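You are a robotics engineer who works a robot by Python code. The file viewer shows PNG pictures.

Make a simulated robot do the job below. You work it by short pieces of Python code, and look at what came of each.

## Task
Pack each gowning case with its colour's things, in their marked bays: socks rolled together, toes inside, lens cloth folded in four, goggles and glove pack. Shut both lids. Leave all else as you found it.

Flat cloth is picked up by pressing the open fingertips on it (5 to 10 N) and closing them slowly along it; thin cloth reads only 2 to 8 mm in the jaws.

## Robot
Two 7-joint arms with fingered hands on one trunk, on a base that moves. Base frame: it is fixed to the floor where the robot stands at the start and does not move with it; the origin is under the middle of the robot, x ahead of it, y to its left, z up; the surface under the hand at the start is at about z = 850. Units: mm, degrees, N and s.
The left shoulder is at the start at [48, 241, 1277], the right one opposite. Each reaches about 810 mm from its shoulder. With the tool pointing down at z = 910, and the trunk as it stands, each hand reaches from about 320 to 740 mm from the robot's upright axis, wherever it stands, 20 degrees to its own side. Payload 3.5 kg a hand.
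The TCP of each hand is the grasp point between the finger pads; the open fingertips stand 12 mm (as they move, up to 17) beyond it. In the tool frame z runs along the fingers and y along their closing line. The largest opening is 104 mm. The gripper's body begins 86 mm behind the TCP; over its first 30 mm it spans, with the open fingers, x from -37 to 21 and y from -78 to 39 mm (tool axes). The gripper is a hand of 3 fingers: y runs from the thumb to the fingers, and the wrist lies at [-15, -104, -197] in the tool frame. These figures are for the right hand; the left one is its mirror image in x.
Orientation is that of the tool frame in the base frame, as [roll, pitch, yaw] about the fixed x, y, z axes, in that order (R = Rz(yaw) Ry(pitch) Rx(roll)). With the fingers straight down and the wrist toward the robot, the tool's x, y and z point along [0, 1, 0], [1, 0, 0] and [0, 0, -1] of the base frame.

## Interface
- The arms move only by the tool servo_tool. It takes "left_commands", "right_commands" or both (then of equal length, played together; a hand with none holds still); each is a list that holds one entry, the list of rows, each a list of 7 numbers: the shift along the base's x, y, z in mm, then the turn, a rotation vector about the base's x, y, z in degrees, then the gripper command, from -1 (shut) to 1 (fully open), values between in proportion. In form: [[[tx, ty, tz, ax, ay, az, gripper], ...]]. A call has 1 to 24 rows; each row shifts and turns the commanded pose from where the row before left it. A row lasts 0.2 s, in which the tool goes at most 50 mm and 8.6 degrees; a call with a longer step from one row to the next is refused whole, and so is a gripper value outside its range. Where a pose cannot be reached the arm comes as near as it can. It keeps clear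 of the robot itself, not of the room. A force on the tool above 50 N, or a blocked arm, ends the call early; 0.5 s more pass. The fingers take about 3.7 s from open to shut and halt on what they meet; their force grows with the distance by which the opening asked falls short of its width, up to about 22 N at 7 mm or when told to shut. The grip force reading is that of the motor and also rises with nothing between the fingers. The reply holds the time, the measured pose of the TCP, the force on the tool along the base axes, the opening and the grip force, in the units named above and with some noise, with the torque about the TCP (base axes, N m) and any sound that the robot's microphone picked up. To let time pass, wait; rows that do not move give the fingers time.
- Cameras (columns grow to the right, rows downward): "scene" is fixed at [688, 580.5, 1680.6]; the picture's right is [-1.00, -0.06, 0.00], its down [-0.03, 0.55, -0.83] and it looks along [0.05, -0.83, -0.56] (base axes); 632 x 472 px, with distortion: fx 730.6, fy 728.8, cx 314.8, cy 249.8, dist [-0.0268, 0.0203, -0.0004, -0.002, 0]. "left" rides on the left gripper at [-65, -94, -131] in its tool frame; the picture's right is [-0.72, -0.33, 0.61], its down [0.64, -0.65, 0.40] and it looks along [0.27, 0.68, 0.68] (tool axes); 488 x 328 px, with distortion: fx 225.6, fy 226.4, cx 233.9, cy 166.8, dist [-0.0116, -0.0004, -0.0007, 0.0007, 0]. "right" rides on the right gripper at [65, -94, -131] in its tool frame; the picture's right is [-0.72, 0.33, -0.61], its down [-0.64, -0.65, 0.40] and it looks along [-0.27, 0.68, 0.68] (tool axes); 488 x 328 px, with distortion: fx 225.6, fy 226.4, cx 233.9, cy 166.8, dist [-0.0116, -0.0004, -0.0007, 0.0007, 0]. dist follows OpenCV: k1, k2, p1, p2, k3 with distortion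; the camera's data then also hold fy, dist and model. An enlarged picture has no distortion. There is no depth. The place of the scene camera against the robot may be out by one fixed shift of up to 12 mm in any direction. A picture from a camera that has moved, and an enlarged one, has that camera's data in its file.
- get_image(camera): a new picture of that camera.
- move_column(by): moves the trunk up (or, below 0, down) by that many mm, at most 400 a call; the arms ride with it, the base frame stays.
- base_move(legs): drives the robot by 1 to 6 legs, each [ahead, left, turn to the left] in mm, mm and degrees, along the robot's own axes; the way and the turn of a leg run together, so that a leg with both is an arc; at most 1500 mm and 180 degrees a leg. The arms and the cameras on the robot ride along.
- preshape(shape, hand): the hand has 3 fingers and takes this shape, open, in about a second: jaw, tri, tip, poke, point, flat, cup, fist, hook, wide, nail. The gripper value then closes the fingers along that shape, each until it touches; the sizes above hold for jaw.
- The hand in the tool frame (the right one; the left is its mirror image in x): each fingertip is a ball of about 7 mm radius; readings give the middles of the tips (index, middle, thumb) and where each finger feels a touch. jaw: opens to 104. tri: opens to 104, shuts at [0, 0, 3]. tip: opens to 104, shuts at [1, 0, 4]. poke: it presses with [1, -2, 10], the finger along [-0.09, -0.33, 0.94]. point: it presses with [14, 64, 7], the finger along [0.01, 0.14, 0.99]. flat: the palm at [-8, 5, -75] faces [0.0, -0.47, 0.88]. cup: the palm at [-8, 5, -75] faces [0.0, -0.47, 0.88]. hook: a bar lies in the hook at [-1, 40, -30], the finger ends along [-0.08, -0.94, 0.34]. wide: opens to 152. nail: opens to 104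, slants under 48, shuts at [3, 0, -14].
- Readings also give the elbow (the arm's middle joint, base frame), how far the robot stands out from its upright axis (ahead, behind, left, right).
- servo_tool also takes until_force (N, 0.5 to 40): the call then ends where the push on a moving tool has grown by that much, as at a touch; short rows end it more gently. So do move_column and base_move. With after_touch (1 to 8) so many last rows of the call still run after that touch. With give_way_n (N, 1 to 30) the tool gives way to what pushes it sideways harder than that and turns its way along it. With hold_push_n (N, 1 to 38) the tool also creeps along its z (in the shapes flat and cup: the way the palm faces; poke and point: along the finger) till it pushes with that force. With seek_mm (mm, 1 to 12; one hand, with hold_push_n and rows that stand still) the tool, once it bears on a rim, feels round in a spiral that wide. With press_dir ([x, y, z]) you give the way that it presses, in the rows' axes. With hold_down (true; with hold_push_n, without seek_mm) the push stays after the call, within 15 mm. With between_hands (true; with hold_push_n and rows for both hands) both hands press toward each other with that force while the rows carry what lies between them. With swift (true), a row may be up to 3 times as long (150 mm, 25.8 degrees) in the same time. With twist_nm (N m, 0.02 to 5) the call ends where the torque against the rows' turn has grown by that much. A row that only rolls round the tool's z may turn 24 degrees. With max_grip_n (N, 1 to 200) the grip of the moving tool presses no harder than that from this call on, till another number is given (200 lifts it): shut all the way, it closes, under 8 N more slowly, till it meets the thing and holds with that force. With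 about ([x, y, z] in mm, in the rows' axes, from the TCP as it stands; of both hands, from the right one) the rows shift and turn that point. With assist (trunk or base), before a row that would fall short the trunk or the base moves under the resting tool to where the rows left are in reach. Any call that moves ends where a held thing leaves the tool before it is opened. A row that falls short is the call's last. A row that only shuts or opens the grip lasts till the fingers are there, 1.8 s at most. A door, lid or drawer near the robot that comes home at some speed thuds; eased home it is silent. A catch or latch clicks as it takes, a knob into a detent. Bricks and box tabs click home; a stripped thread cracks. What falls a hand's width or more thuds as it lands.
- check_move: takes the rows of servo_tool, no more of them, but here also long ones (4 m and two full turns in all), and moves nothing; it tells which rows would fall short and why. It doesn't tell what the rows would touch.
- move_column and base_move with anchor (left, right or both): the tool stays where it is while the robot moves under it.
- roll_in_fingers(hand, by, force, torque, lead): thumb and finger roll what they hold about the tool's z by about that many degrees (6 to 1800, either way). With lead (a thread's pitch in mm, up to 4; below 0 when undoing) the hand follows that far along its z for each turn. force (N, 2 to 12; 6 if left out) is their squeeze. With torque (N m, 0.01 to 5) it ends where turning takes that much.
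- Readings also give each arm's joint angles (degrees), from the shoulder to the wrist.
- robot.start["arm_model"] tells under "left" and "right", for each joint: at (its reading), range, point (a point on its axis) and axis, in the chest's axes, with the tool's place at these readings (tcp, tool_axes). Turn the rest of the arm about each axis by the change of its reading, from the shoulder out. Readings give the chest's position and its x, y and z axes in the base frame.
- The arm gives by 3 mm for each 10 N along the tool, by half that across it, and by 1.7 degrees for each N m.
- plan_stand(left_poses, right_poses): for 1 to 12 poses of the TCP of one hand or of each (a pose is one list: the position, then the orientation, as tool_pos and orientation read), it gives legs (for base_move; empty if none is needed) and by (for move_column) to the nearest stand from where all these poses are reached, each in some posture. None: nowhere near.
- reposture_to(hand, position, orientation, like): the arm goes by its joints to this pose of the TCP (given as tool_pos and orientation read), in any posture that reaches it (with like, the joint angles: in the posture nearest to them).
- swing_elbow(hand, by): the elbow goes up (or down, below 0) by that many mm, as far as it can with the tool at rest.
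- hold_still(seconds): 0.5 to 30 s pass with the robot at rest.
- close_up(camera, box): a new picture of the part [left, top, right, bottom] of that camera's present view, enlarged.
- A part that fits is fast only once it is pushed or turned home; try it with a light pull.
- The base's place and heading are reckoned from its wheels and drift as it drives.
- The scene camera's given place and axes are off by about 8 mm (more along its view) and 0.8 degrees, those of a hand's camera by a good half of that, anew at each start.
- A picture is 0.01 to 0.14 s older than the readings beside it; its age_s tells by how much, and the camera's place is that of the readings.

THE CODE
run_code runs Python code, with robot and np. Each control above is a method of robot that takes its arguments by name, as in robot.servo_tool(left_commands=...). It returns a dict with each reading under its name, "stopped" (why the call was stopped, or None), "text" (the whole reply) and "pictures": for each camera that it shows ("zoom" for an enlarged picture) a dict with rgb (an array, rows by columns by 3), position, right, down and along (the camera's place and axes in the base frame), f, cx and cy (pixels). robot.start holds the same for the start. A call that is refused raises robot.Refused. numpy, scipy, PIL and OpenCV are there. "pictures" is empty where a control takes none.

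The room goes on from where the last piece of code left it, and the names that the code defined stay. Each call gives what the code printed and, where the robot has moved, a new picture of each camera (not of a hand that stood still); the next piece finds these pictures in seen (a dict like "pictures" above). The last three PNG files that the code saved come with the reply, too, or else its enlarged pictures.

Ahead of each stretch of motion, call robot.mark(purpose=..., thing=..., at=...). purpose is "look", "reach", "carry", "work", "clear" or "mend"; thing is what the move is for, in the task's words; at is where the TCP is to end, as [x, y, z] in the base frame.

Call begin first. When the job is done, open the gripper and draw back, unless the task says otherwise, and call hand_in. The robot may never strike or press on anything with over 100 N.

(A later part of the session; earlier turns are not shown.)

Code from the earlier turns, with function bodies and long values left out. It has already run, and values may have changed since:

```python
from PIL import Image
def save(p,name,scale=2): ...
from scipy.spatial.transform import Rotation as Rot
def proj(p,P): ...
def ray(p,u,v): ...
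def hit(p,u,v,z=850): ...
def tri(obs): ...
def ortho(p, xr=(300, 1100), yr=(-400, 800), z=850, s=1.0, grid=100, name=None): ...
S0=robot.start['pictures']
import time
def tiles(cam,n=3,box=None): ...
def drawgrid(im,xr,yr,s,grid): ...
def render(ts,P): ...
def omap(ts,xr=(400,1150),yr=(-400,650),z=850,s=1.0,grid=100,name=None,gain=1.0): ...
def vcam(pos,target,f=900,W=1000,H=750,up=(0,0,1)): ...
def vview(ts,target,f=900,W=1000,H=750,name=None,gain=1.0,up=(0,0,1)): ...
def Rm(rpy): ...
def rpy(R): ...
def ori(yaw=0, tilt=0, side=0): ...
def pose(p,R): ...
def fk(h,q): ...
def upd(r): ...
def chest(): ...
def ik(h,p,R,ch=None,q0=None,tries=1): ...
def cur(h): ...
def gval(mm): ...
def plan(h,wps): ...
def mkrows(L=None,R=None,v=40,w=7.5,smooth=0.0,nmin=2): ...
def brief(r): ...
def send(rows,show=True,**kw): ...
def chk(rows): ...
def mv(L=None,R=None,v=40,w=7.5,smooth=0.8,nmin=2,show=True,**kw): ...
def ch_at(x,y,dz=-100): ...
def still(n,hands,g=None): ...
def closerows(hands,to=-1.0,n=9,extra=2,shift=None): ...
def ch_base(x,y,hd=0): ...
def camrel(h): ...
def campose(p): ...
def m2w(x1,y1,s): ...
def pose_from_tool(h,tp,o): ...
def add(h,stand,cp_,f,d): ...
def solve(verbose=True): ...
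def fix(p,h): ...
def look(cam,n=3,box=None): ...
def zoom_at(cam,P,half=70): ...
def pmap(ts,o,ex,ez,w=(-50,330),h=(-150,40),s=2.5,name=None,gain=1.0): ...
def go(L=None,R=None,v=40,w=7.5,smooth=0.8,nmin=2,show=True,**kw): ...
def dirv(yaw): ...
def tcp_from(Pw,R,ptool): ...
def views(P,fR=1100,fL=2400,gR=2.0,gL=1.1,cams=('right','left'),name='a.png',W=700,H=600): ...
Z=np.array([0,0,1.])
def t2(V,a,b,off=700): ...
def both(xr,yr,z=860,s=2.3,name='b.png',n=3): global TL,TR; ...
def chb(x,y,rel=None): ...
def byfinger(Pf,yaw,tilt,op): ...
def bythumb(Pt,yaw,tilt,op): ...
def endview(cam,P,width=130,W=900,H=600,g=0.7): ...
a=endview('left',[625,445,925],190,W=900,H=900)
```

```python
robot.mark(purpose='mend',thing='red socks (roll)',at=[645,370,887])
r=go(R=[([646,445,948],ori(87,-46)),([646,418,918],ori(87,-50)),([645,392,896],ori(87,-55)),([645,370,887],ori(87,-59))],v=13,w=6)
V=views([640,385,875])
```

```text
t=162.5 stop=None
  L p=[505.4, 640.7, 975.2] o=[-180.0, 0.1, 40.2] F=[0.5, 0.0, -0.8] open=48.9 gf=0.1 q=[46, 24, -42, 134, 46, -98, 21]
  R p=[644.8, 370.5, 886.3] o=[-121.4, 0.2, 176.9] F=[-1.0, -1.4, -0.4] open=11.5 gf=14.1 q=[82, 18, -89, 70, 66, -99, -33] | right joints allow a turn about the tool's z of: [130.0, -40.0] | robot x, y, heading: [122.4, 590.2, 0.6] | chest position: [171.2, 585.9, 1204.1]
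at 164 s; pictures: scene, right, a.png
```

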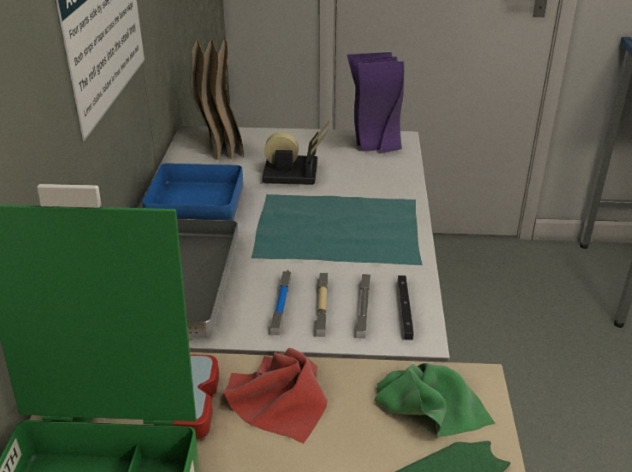

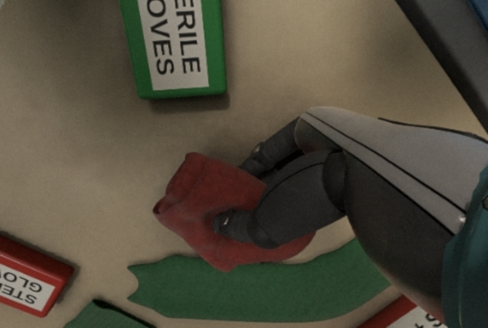

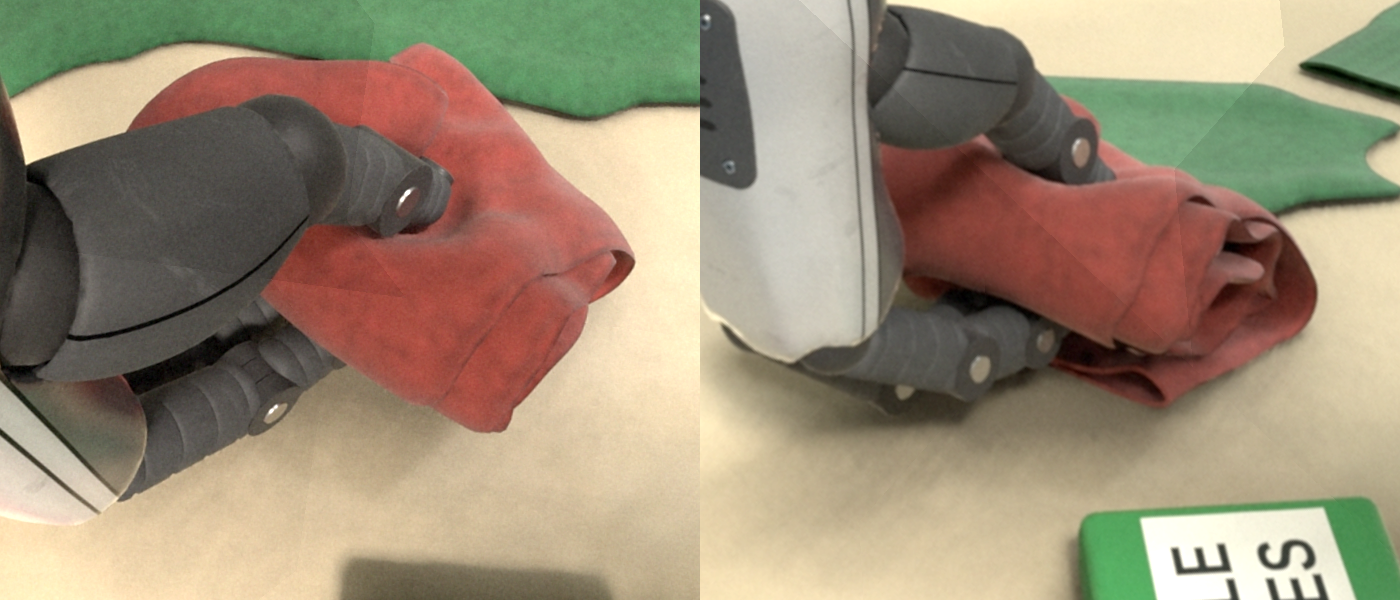

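```python
yaw=87;u=dirv(yaw)
T1,Rc=cur('right'); Pt=T1+Rc.apply([0,-12,2]); print(Pt,T1+Rc.apply([-2.5,12,4]))
robot.mark(purpose='clear',thing='red socks',at=[560,400,1040])
w=[bythumb(Pt+Z*5,yaw,-50,25),bythumb(Pt+Z*7,yaw,-38,40),bythumb(Pt+Z*9-u*2,yaw,-27,62)]
for a in w: print(a[0]+a[1].apply([-2.5,(a[2]+14)/2,4]))
r=go(R=w,v=5,w=3.5,nmin=11,show=False)
T1=cur('right')[0]
r=go(R=[(T1+u*6+Z*30,ori(yaw,-22),62),(T1+[-10,-5,85],ori(72,-10),56),([560,380,1040],ori(33,0),40)],v=30,w=7.5)
V=views([640,375,875]); both((520,760),(260,540),z=872,s=2.5)
```

```text
[644.3 362.6 895.5] [647.5 373.2 874. ]
[648.1 386.7 870. ]
[649.  404.3 868.5]
[650.2 427.6 869.1]
t=168.8 stop=None
  L p=[505.3, 640.6, 975.3] o=[-180.0, 0.1, 40.2] F=[0.3, 0.0, -1.0] open=48.9 gf=0.1 q=[46, 24, -42, 134, 46, -98, 21]
  R p=[560.2, 380.1, 1040.2] o=[179.7, 0.0, 123.0] F=[-0.7, 0.8, 0.0] open=39.4 gf=0.1 q=[75, 65, -57, 131, 72, -73, 31] | right joints allow a turn about the tool's z of: [130.0, -200.0] | robot x, y, heading: [122.4, 590.2, 0.6] | chest position: [170.9, 585.9, 1204.7]
at 169 s; pictures: scene, right, a.png, b.png
```

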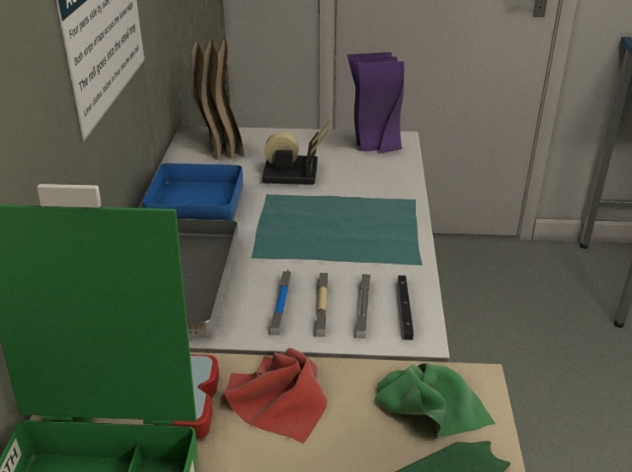

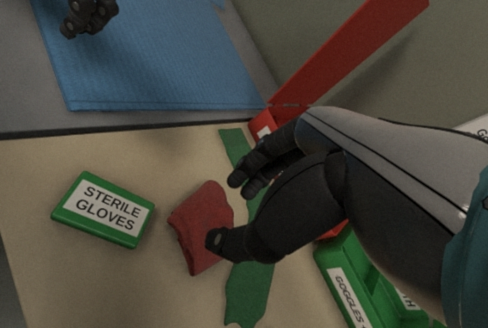

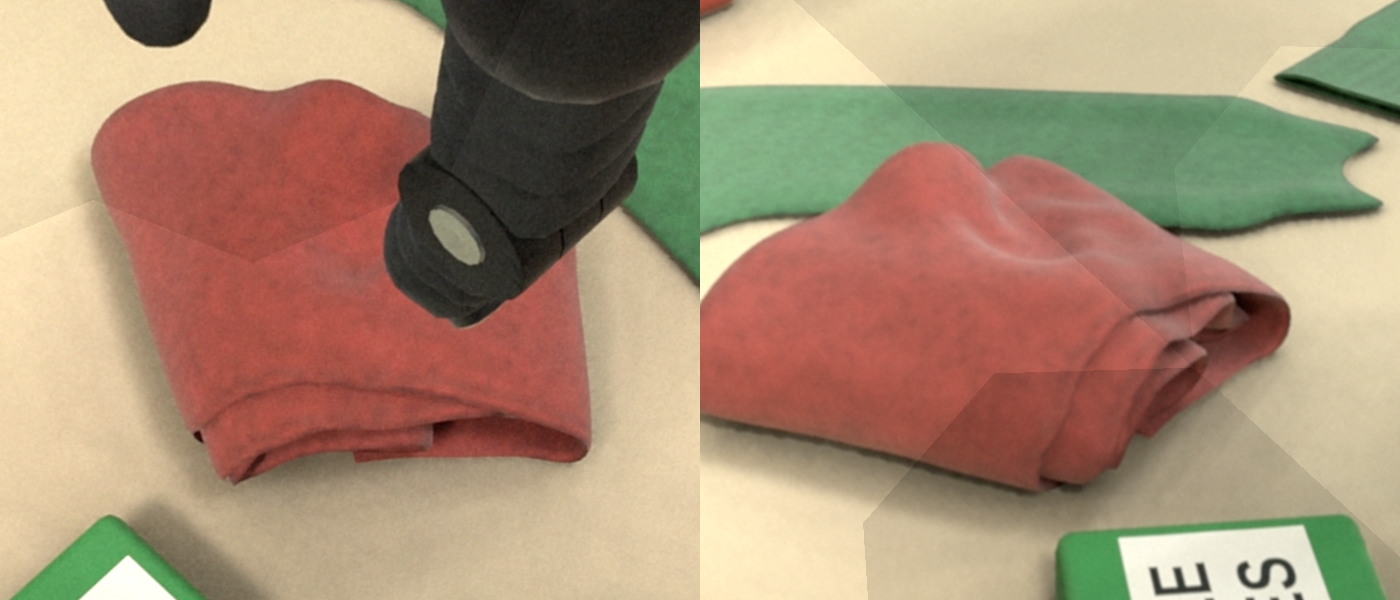

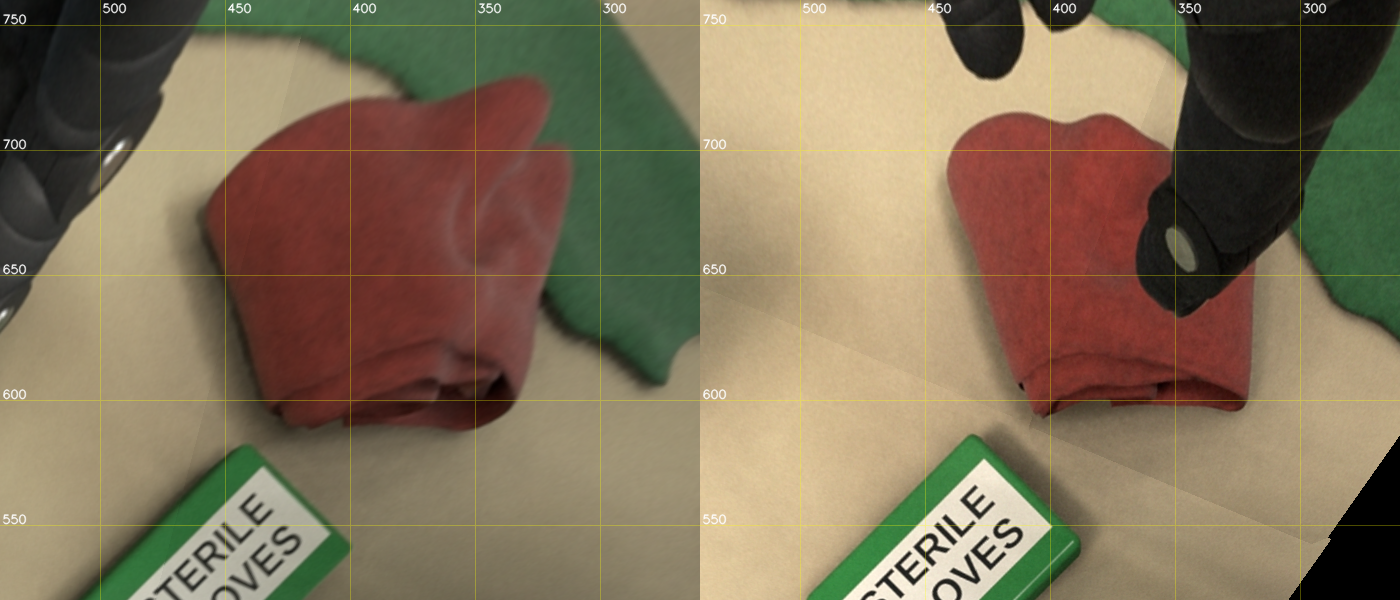

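```python
for uv in ((585,470),(597,400),(610,340),(614,296)):
    o,d=ray(S0['scene'],*uv)
    print(uv,[(o+d*(y-o[1])/d[1]).round().tolist() for y in (0,-60,-120)])
def chest_model(bx,by,hd,z):
    # fitted on the three trunk heights seen so far
    zs=[1159.3,1204.4,1278.8]; xs=[59.4,45.3,27.6]; 
    x=np.polyval(np.polyfit(zs,xs,2),z); a=np.arcsin(np.clip(x/357.,-1,1))
    Rz=Rot.from_euler('z',hd,degrees=True).as_matrix()
    return (np.array([bx,by,0])+Rz@[x,0,z], Rz@Rot.from_euler('y',a).as_matrix())
for bx,by,cz in ((230,330,1204),(250,330,1204),(230,330,1130),(250,330,1130),(270,300,1130)):
    s='%d %d %d:'%(bx,by,cz)
    for p,y_,t in (([1045,475,885],0,15),([1045,475,885],0,25),([1040,475,985],0,25),([821,505,863],-90,0)):
        e,q,el=ik('left',p,ori(y_,t),chest_model(bx,by,0,cz),q0=[70,20,-40,60,60,-70,0]); s+=' | e%d q4=%d'%(round(e),q[3])
    print(s)
```

```text
(585, 470) [[405.0, 0.0, 994.0], [376.0, -60.0, 923.0], [347.0, -120.0, 852.0]]
(597, 400) [[416.0, 0.0, 1108.0], [388.0, -60.0, 1049.0], [359.0, -120.0, 990.0]]
(610, 340) [[421.0, 0.0, 1193.0], [393.0, -60.0, 1143.0], [366.0, -120.0, 1093.0]]
(614, 296) [[430.0, 0.0, 1249.0], [403.0, -60.0, 1205.0], [376.0, -120.0, 1160.0]]
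230 330 1204: | e35 q4=11 | e21 q4=11 | e0 q4=25 | e0 q4=43
250 330 1204: | e18 q4=11 | e3 q4=11 | e0 q4=44 | e0 q4=55
230 330 1130: | e1 q4=11 | e0 q4=40 | e0 q4=50 | e0 q4=64
250 330 1130: | e0 q4=40 | e0 q4=53 | e0 q4=61 | e0 q4=72
270 300 1130: | e0 q4=54 | e0 q4=64 | e0 q4=71 | e0 q4=78
at 169 s; pictures: none, as the robot has not moved
```

```python
robot.mark(purpose='reach',thing='red socks (roll)',at=[628,375,975])
r=upd(robot.base_move(legs=[[10,-130,0],[105,-130,-0.6]])); brief(r)
r=go(L=[([635,372,1000],ori(-88),104)],R=[([680,150,1070],None,40)],v=30,nmin=10)
r=upd(robot.move_column(by=-72)); brief(r)
V=views([640,375,875]); both((520,760),(240,520),z=872,s=2.5)
```

```text
t=171.4 stop=None
  L p=[621.5, 377.6, 975.1] o=[180.0, 0.1, 39.5] F=[0.2, -0.3, -0.2] open=48.9 gf=0.1 q=[46, 24, -42, 134, 46, -98, 21]
  R p=[673.3, 116.1, 1039.5] o=[179.8, 0.0, 122.4] F=[-0.4, -0.5, 0.2] open=39.6 gf=0.1 q=[75, 65, -57, 131, 72, -73, 31] | robot x, y, heading: [237.9, 327.9, -0.3] | chest position: [286.6, 326.6, 1204.6]
t=173.8 stop=None
  L p=[635.5, 372.2, 1000.3] o=[180.0, -0.2, 1.9] F=[-0.1, -0.4, -0.3] open=98.1 gf=0.1 q=[55, 23, -39, 117, 75, -94, -16]
  R p=[680.2, 150.2, 1070.1] o=[179.8, 0.0, 122.4] F=[0.0, 0.2, -0.7] open=39.6 gf=0.1 q=[81, 57, -57, 129, 73, -80, 36] | left joints allow a turn about the tool's z of: [170.0, -160.0] | right joints allow a turn about the tool's z of: [160.0, -200.0] | robot x, y, heading: [238.2, 327.5, -0.3] | chest position: [286.7, 326.6, 1204.7]
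t=175.2 stop=None
  L p=[634.4, 372.2, 929.2] o=[180.0, -0.1, 2.0] F=[0.1, -0.2, -0.4] open=98.1 gf=0.0 q=[62, 29, -45, 123, 78, -88, -11]
  R p=[679.0, 150.3, 999.5] o=[179.5, 0.0, 122.3] F=[0.2, 0.8, 0.3] open=39.6 gf=0.0 q=[73, 53, -41, 134, 71, -90, 36] | robot x, y, heading: [238.2, 327.5, -0.3] | chest position: [309.6, 326.5, 1132.5]
at 175 s; pictures: scene, right, left, a.png, b.png
```

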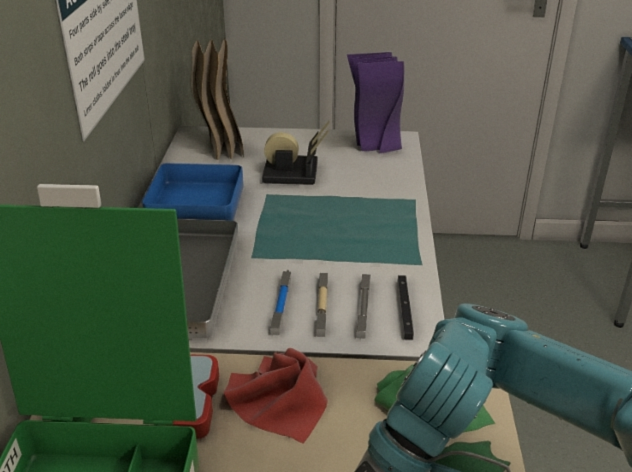

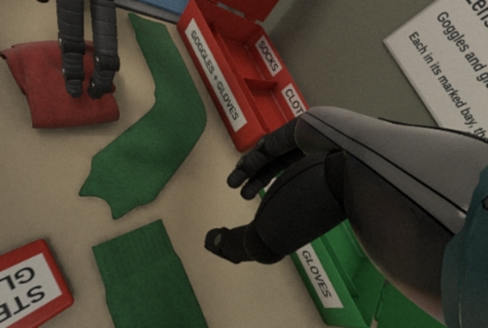

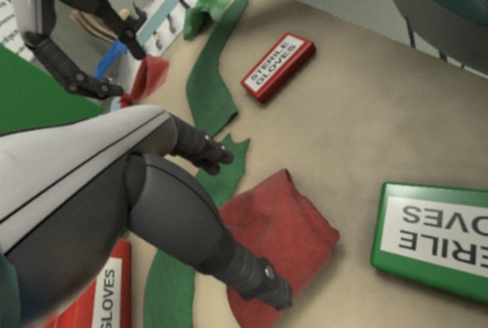

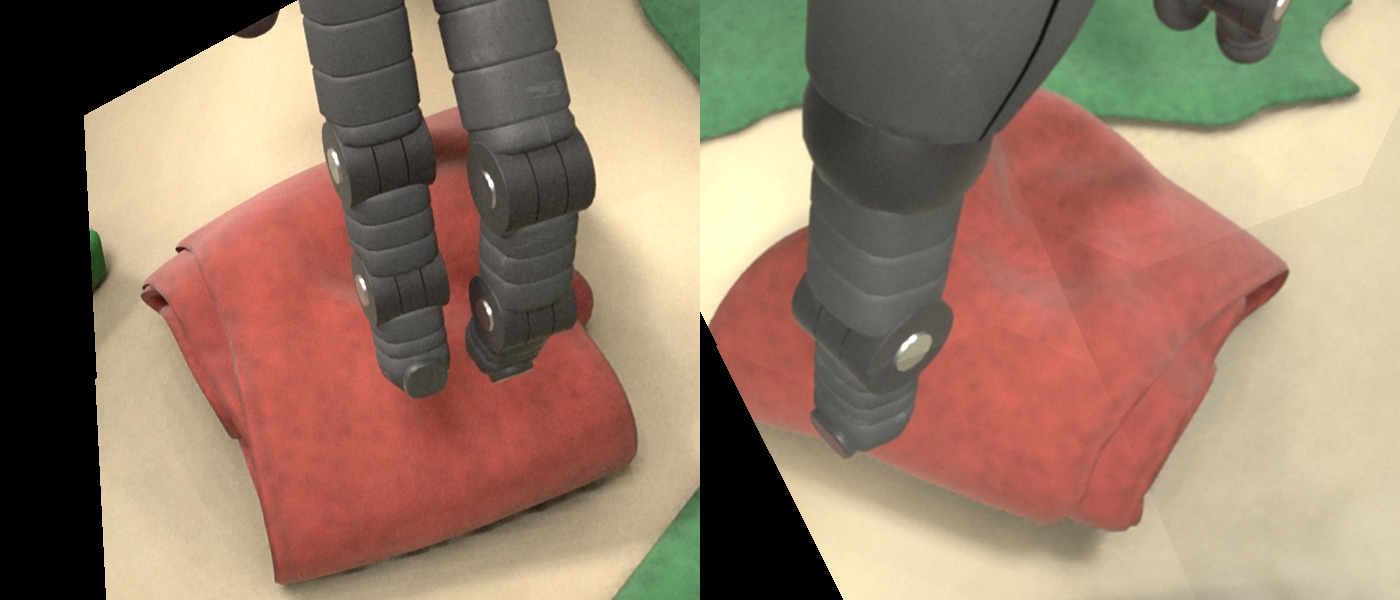

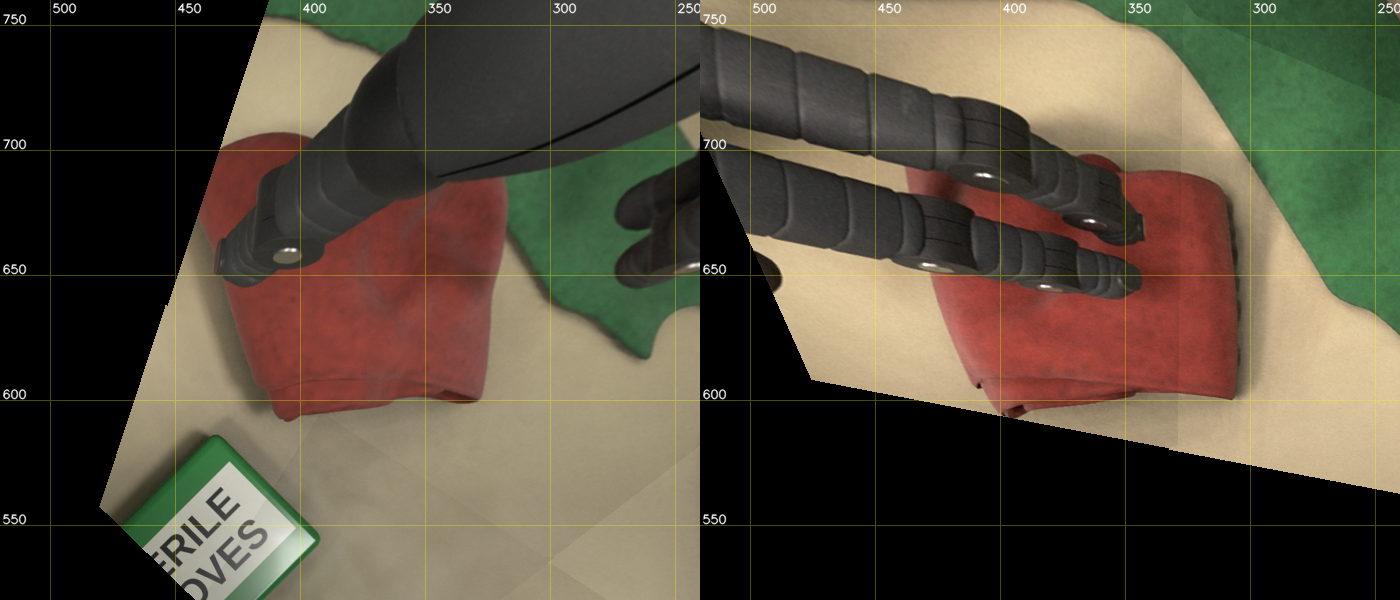

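```python
robot.mark(purpose='reach',thing='red socks (roll)',at=[638,372,863])
r=go(L=[([638,373,905],ori(-87),104),([638,373,863],)],v=12,nmin=6)
r=send(closerows(['left'],to=gval(20),n=16,extra=2))
V=views([640,372,878])
```

```text
t=177.1 stop=None
  L p=[638.7, 372.9, 862.8] o=[179.8, 0.1, 2.8] F=[0.7, 0.0, 2.1] open=98.1 gf=0.1 q=[54, 31, -49, 120, 71, -81, -17]
  R p=[679.7, 150.2, 998.5] o=[179.6, -0.1, 122.3] F=[-0.4, 0.7, -0.1] open=39.6 gf=0.0 q=[73, 53, -41, 134, 71, -90, 36] | left joints allow a turn about the tool's z of: [180.0, -80.0] | robot x, y, heading: [238.2, 327.5, -0.3] | chest position: [310.1, 326.6, 1132.4]
t=184.0 stop=None
  L p=[638.7, 373.1, 862.1] o=[180.0, 0.2, 2.8] F=[0.6, -0.9, -0.2] open=19.3 gf=4.8 q=[54, 31, -49, 120, 71, -82, -17]
  R p=[679.8, 150.2, 998.4] o=[179.6, -0.1, 122.3] F=[-0.4, 0.6, -0.1] open=39.6 gf=0.1 q=[73, 53, -41, 134, 71, -90, 36] | left_mean force: [0.45, -0.52, 0.47] | right_mean force: [-0.41, 0.66, 0.03] | left joints allow a turn about the tool's z of: [180.0, -80.0] | robot x, y, heading: [238.2, 327.5, -0.3] | chest position: [310.2, 326.5, 1132.4]
at 184 s; pictures: scene, left, a.png
```

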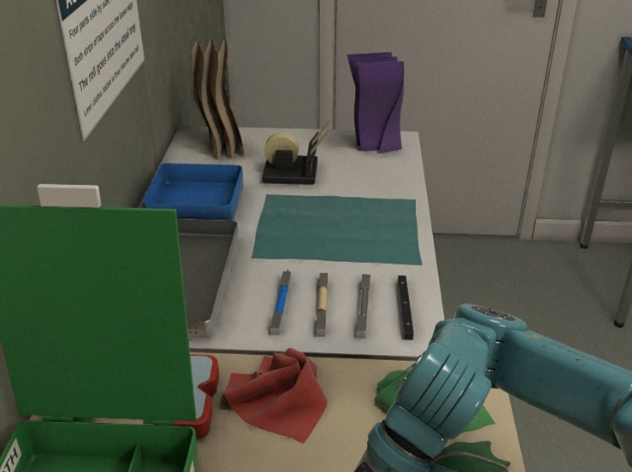

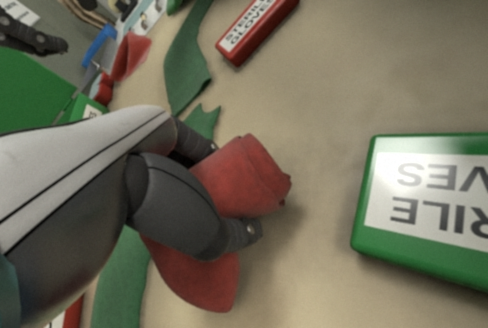

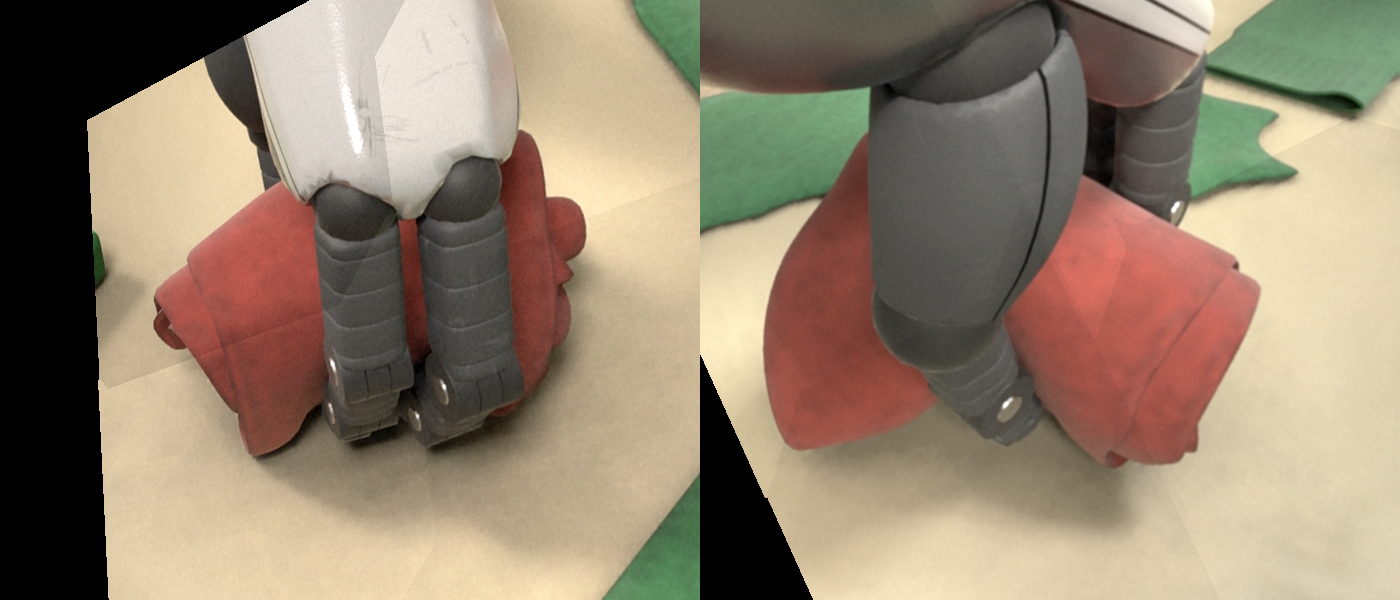

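```python
TR=look('right',4)
omap(TR,xr=(850,1200),yr=(180,620),s=2,z=925,grid=50,gain=1.6,name='a.png')
omap(TR,xr=(850,1200),yr=(180,620),s=2,z=895,grid=50,gain=1.6,name='b.png')
omap(TR,xr=(560,950),yr=(130,620),s=2,z=852,grid=50,gain=1.6,name='c.png')
```

```text
at 184 s; pictures: a.png, b.png, c.png
```

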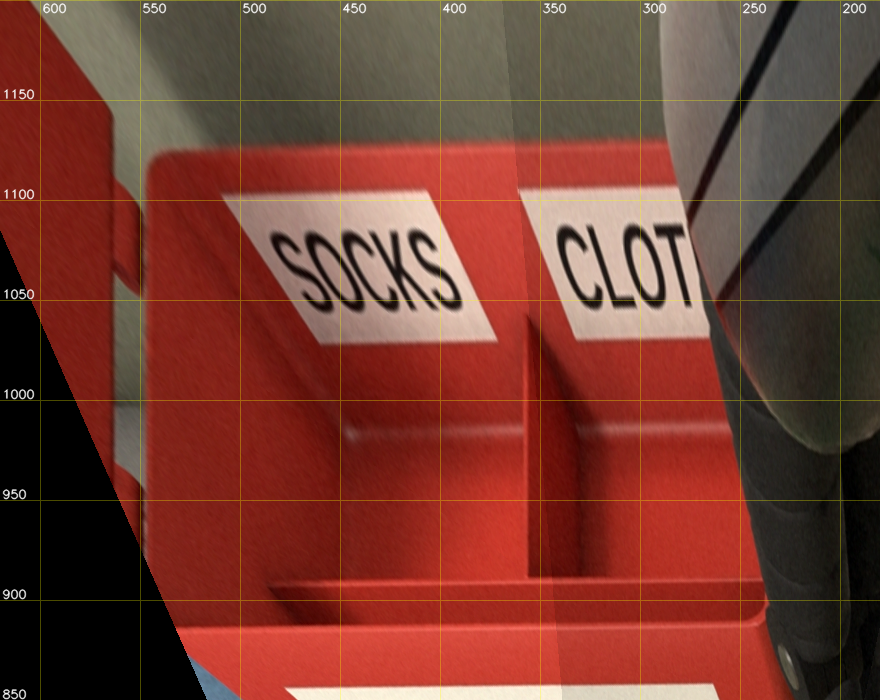

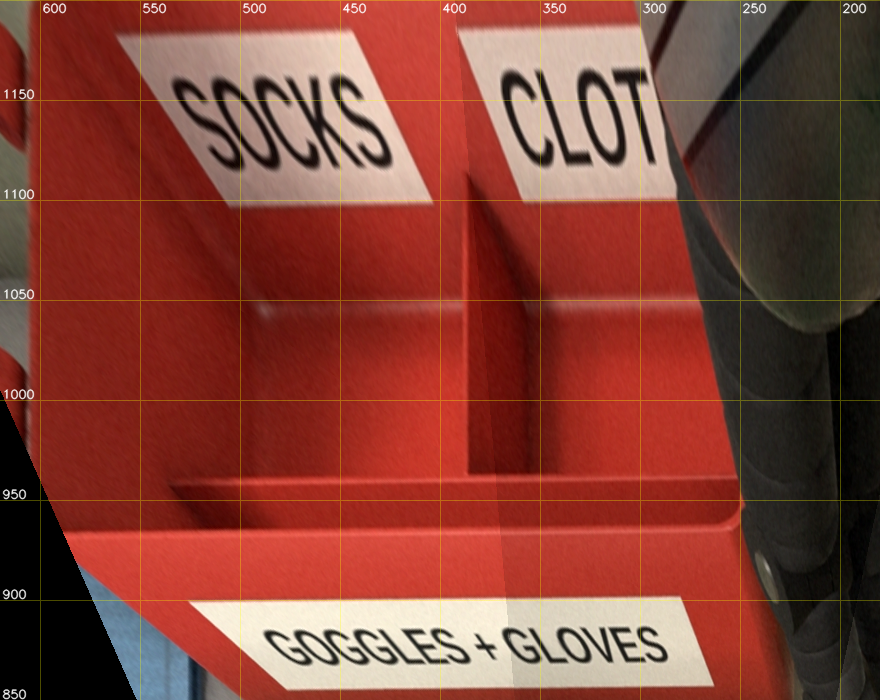

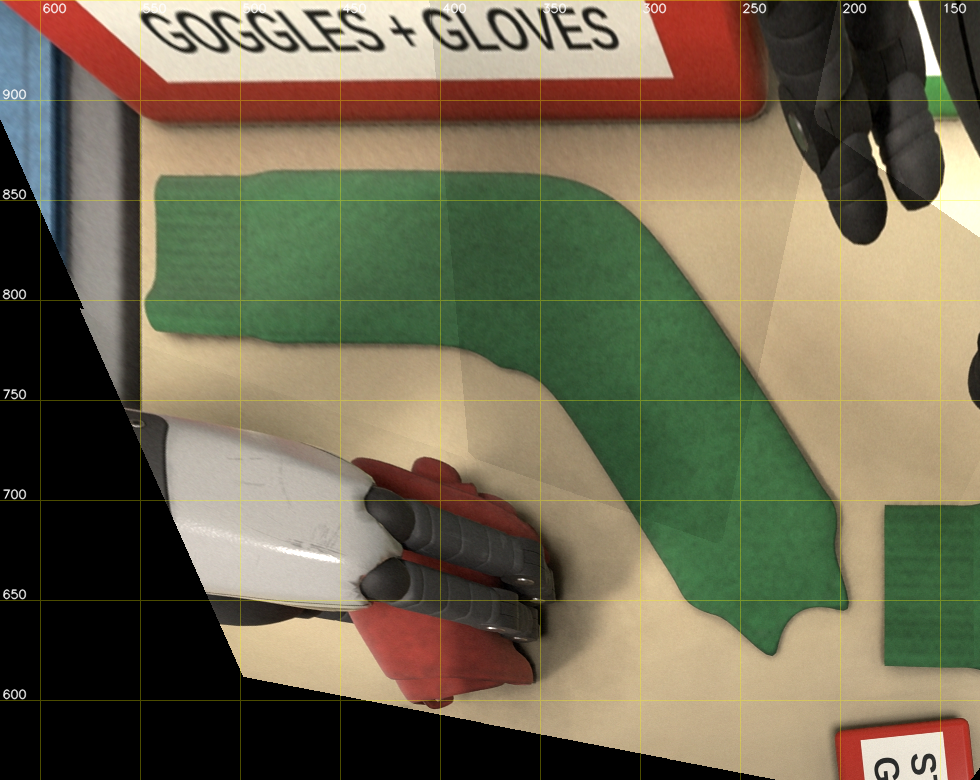

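```python
robot.mark(purpose='carry',thing='red socks (roll)',at=[1048,452,935])
r=send(closerows(['left'],to=gval(16),n=1,extra=0),show=False)
r=go(L=[([645,378,920],ori(-82,0)),([760,420,985],ori(-45,6)),([930,448,990],ori(-8,15)),([1020,452,975],ori(0,18)),([1046,452,935],ori(0,18))],v=35,w=7)
V=views([1044,467,900])
```

```text
t=189.0 stop=None
  L p=[1046.4, 452.2, 935.0] o=[161.9, -0.1, 90.0] F=[-1.1, -0.5, -1.1] open=13.8 gf=0.9 q=[83, 3, -44, 39, 18, -51, 31]
  R p=[679.9, 150.4, 998.4] o=[179.6, -0.1, 122.3] F=[-0.1, 0.6, 0.2] open=39.6 gf=0.0 q=[73, 53, -41, 134, 71, -90, 36] | left joints allow a turn about the tool's z of: [30.0, -30.0] | robot x, y, heading: [238.2, 327.5, -0.3] | chest position: [310.3, 326.6, 1132.4]
at 189 s; pictures: scene, left, a.png
```

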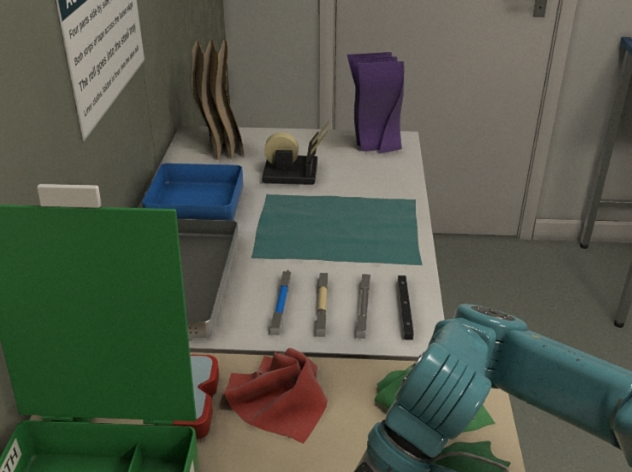

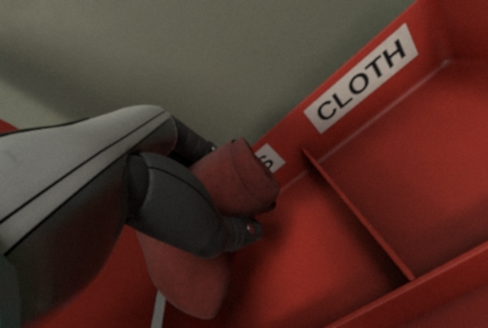

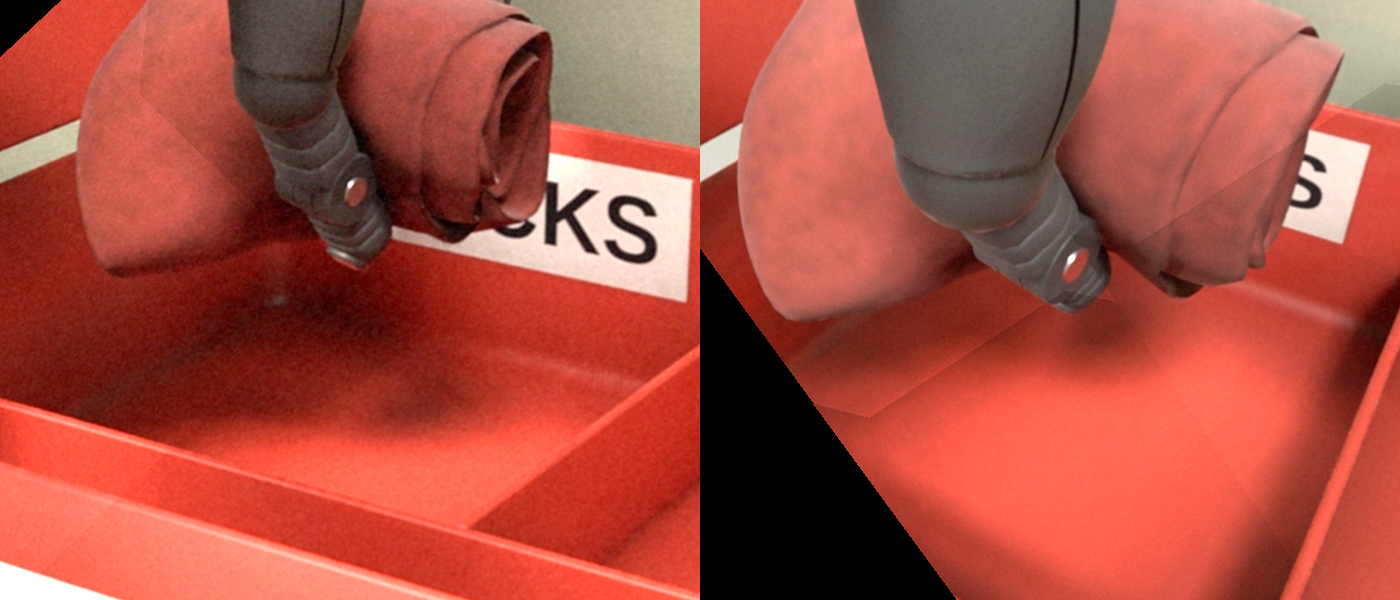

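```python
robot.mark(purpose='carry',thing='red socks (roll)',at=[1048,452,872])
r=go(L=[([1048,452,890],ori(0,17))],v=18,show=False)
r=go(L=[([1048,452,872],)],v=5,until_force=4)
T1=cur('left')[0]
robot.mark(purpose='clear',thing='red socks (roll)',at=[1040,452,975])
r=go(L=[(T1+[3,0,12],None,84)],v=1,nmin=13)
V=views([1044,467,880],name='b.png')
```

```text
t=191.7 stop=None
  L p=[1047.9, 451.5, 871.9] o=[162.9, 0.0, 90.1] F=[-0.3, -0.6, -0.6] open=13.8 gf=0.4 q=[81, 0, -44, 28, 16, -41, 31]
  R p=[679.9, 150.3, 998.4] o=[179.6, -0.1, 122.3] F=[-0.3, 0.6, 0.2] open=39.6 gf=0.1 q=[73, 53, -41, 134, 71, -90, 36] | left joints allow a turn about the tool's z of: [10.0, -10.0] | robot x, y, heading: [238.2, 327.5, -0.3] | chest position: [310.3, 326.6, 1132.4]
t=197.4 stop=None
  L p=[1051.0, 451.1, 884.5] o=[162.9, 0.0, 90.1] F=[-0.5, -0.9, -0.6] open=83.2 gf=0.0 q=[83, -1, -44, 26, 17, -41, 29]
  R p=[679.8, 150.2, 998.4] o=[179.6, -0.1, 122.3] F=[-0.5, 0.7, 0.2] open=39.6 gf=0.1 q=[73, 53, -41, 134, 71, -90, 36] | left joints allow a turn about the tool's z of: [10.0, -10.0] | robot x, y, heading: [238.2, 327.5, -0.3] | chest position: [310.2, 326.5, 1132.4]
at 198 s; pictures: scene, left, b.png
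```

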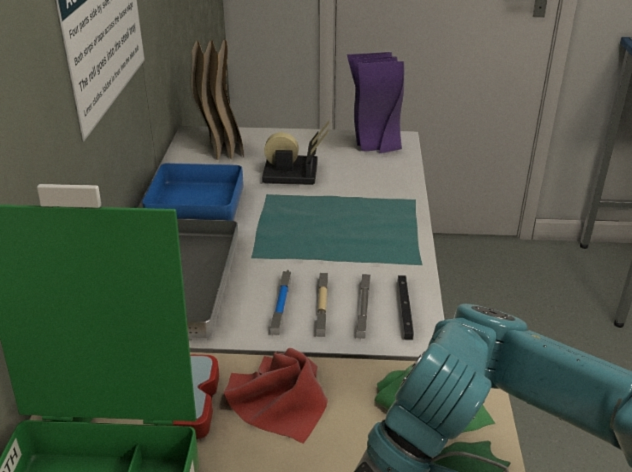

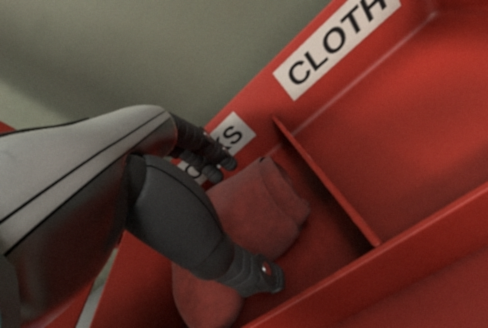

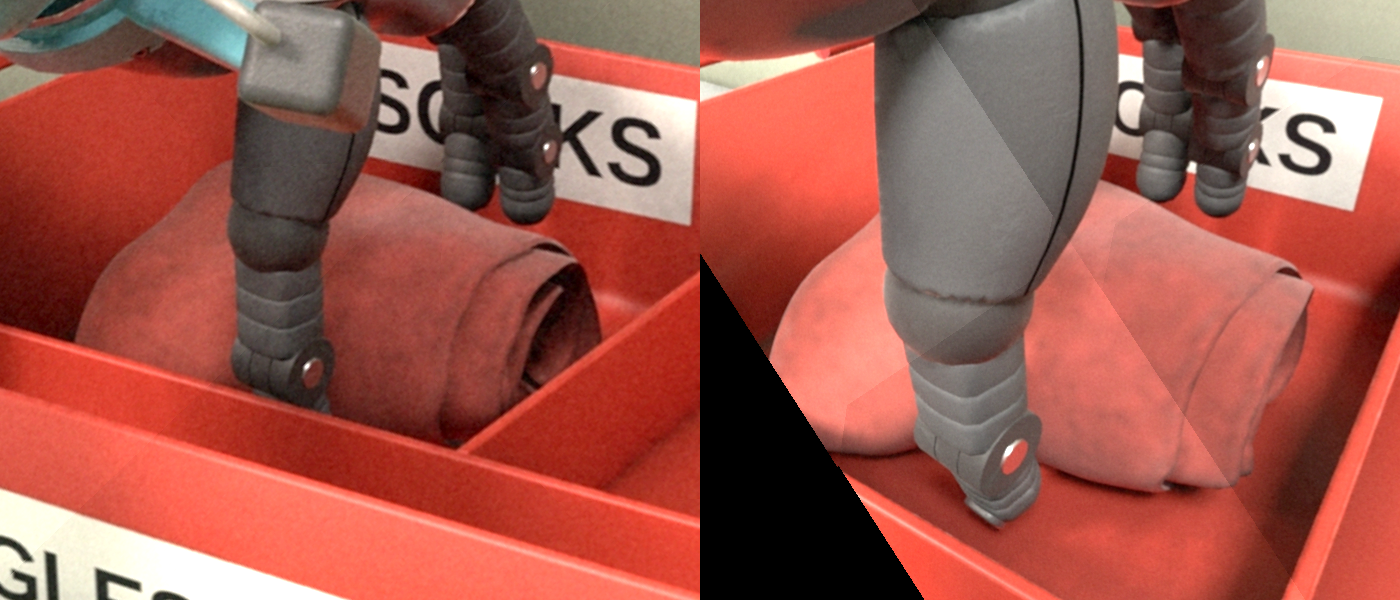

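```python
robot.mark(purpose='clear',thing='red socks (roll)',at=[1020,452,985])
r=go(L=[([1046,451,935],ori(0,18),84),([1010,455,985],ori(0,16),70)],v=25,show=False)
a=endview('left',[1044,467,875],220,W=800,H=600); Image.fromarray(a['rgb']).save('b.png')
robot.mark(purpose='reach',thing='green sock',at=[819,507,870])
r=go(L=[([880,470,985],ori(-20,6),50),([819,500,935],ori(-72,0),36),([819,507,872],None,36)],
     R=[([678,190,970],ori(33,0),36),([675,236,925],None,36),([674,240,872],None,36)],v=30,w=7.5,smooth=0.6)
r=send(still(4,['left','right']),hold_push_n=5)
```

```text
t=202.8 stop=None
  L p=[818.7, 507.0, 871.7] o=[179.9, 0.0, 17.9] F=[0.0, -0.2, -0.1] open=36.6 gf=0.1 q=[63, 32, -36, 81, 77, -83, -41]
  R p=[674.1, 240.3, 872.2] o=[-179.8, 0.2, 123.0] F=[0.2, 0.3, -0.1] open=36.3 gf=0.1 q=[61, 38, -60, 132, 41, -85, 44] | left joints allow a turn about the tool's z of: [70.0, -110.0] | right joints allow a turn about the tool's z of: [40.0, -220.0] | robot x, y, heading: [238.2, 327.5, -0.3] | chest position: [310.1, 326.6, 1132.8]
t=204.0 stop=None
  L p=[818.5, 506.8, 863.8] o=[179.9, 0.0, 17.9] F=[0.4, -0.3, 0.8] open=36.6 gf=0.1 q=[62, 32, -36, 81, 76, -82, -42]
  R p=[673.9, 240.2, 864.3] o=[-179.8, 0.1, 123.0] F=[0.3, 0.1, -0.1] open=36.3 gf=0.0 q=[60, 39, -60, 132, 40, -84, 44] | left_mean force: [0.24, -0.44, 0.05] | right_mean force: [-0.05, 0.34, 0.21] | left joints allow a turn about the tool's z of: [70.0, -110.0] | right joints allow a turn about the tool's z of: [40.0, -220.0] | robot x, y, heading: [238.2, 327.5, -0.3] | chest position: [310.0, 326.5, 1132.8]
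at 204 s; pictures: scene, right, left, b.png
```

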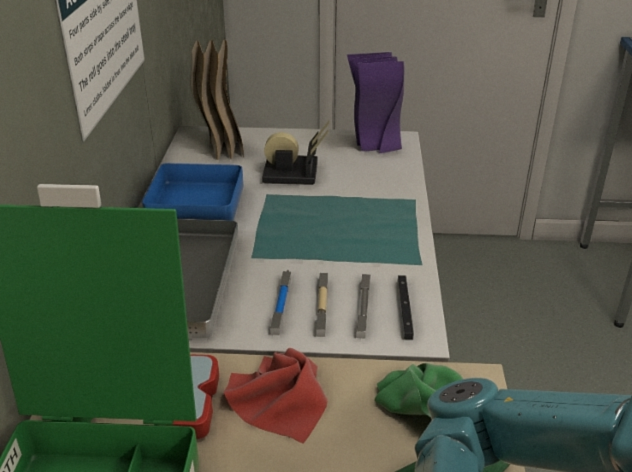

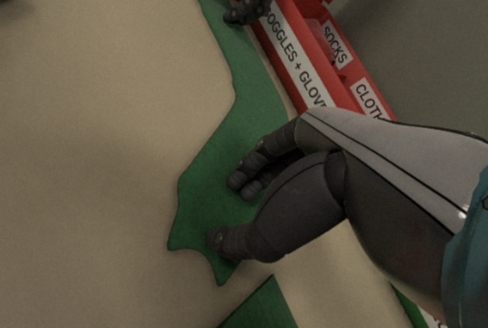

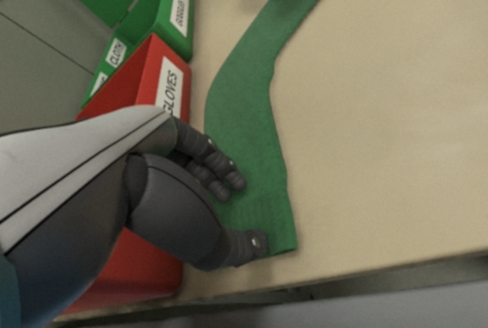

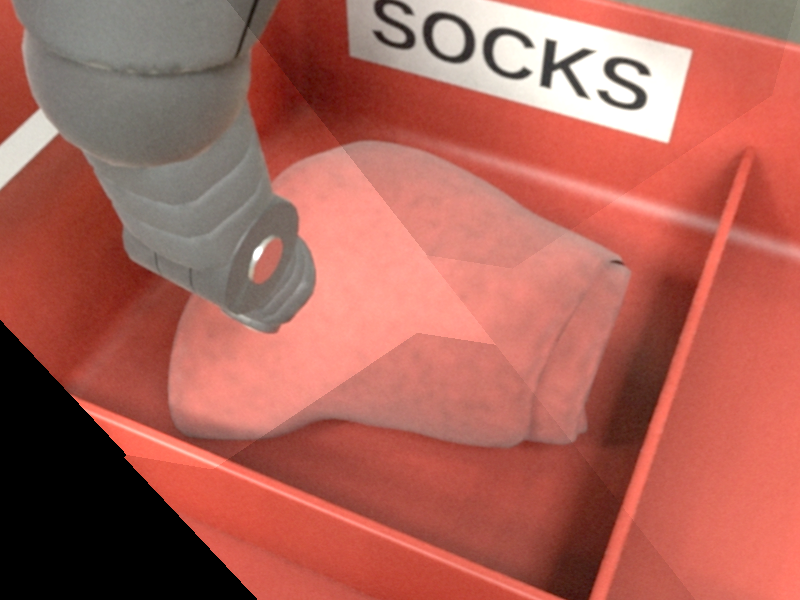

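```python
robot.mark(purpose='work',thing='green sock (pinch)',at=[822,497,862])
r=send(still(2,['left','right']),hold_push_n=6,show=False)
r=send(closerows(['left','right'],n=8,extra=2,shift={'left':dirv(-72)*11,'right':dirv(33)*11}),hold_push_n=6)
TL=look('left',3); TR=look('right',3)
Image.fromarray(np.hstack([omap(TL,xr=(580,900),yr=(170,570),s=1.8,grid=50,z=853),omap(TR,xr=(580,900),yr=(170,570),s=1.8,grid=50,gain=1.6,z=853)])).save('b.png')
```

```text
t=207.4 stop=None
  L p=[822.7, 496.5, 862.4] o=[179.7, -0.2, 18.0] F=[1.0, 0.1, 5.3] open=7.9 gf=22.0 q=[63, 30, -37, 80, 76, -82, -41]
  R p=[683.4, 245.3, 862.0] o=[180.0, 0.1, 123.0] F=[-0.2, -0.7, 5.3] open=6.0 gf=22.2 q=[60, 37, -61, 129, 39, -83, 43] | left_mean force: [-0.3, 0.72, 6.58] | right_mean force: [-1.22, -0.36, 6.35] | left joints allow a turn about the tool's z of: [60.0, -210.0] | right joints allow a turn about the tool's z of: [40.0, -220.0] | robot x, y, heading: [238.3, 327.5, -0.3] | chest position: [309.5, 326.4, 1132.8]
at 208 s; pictures: scene, right, left, b.png
```

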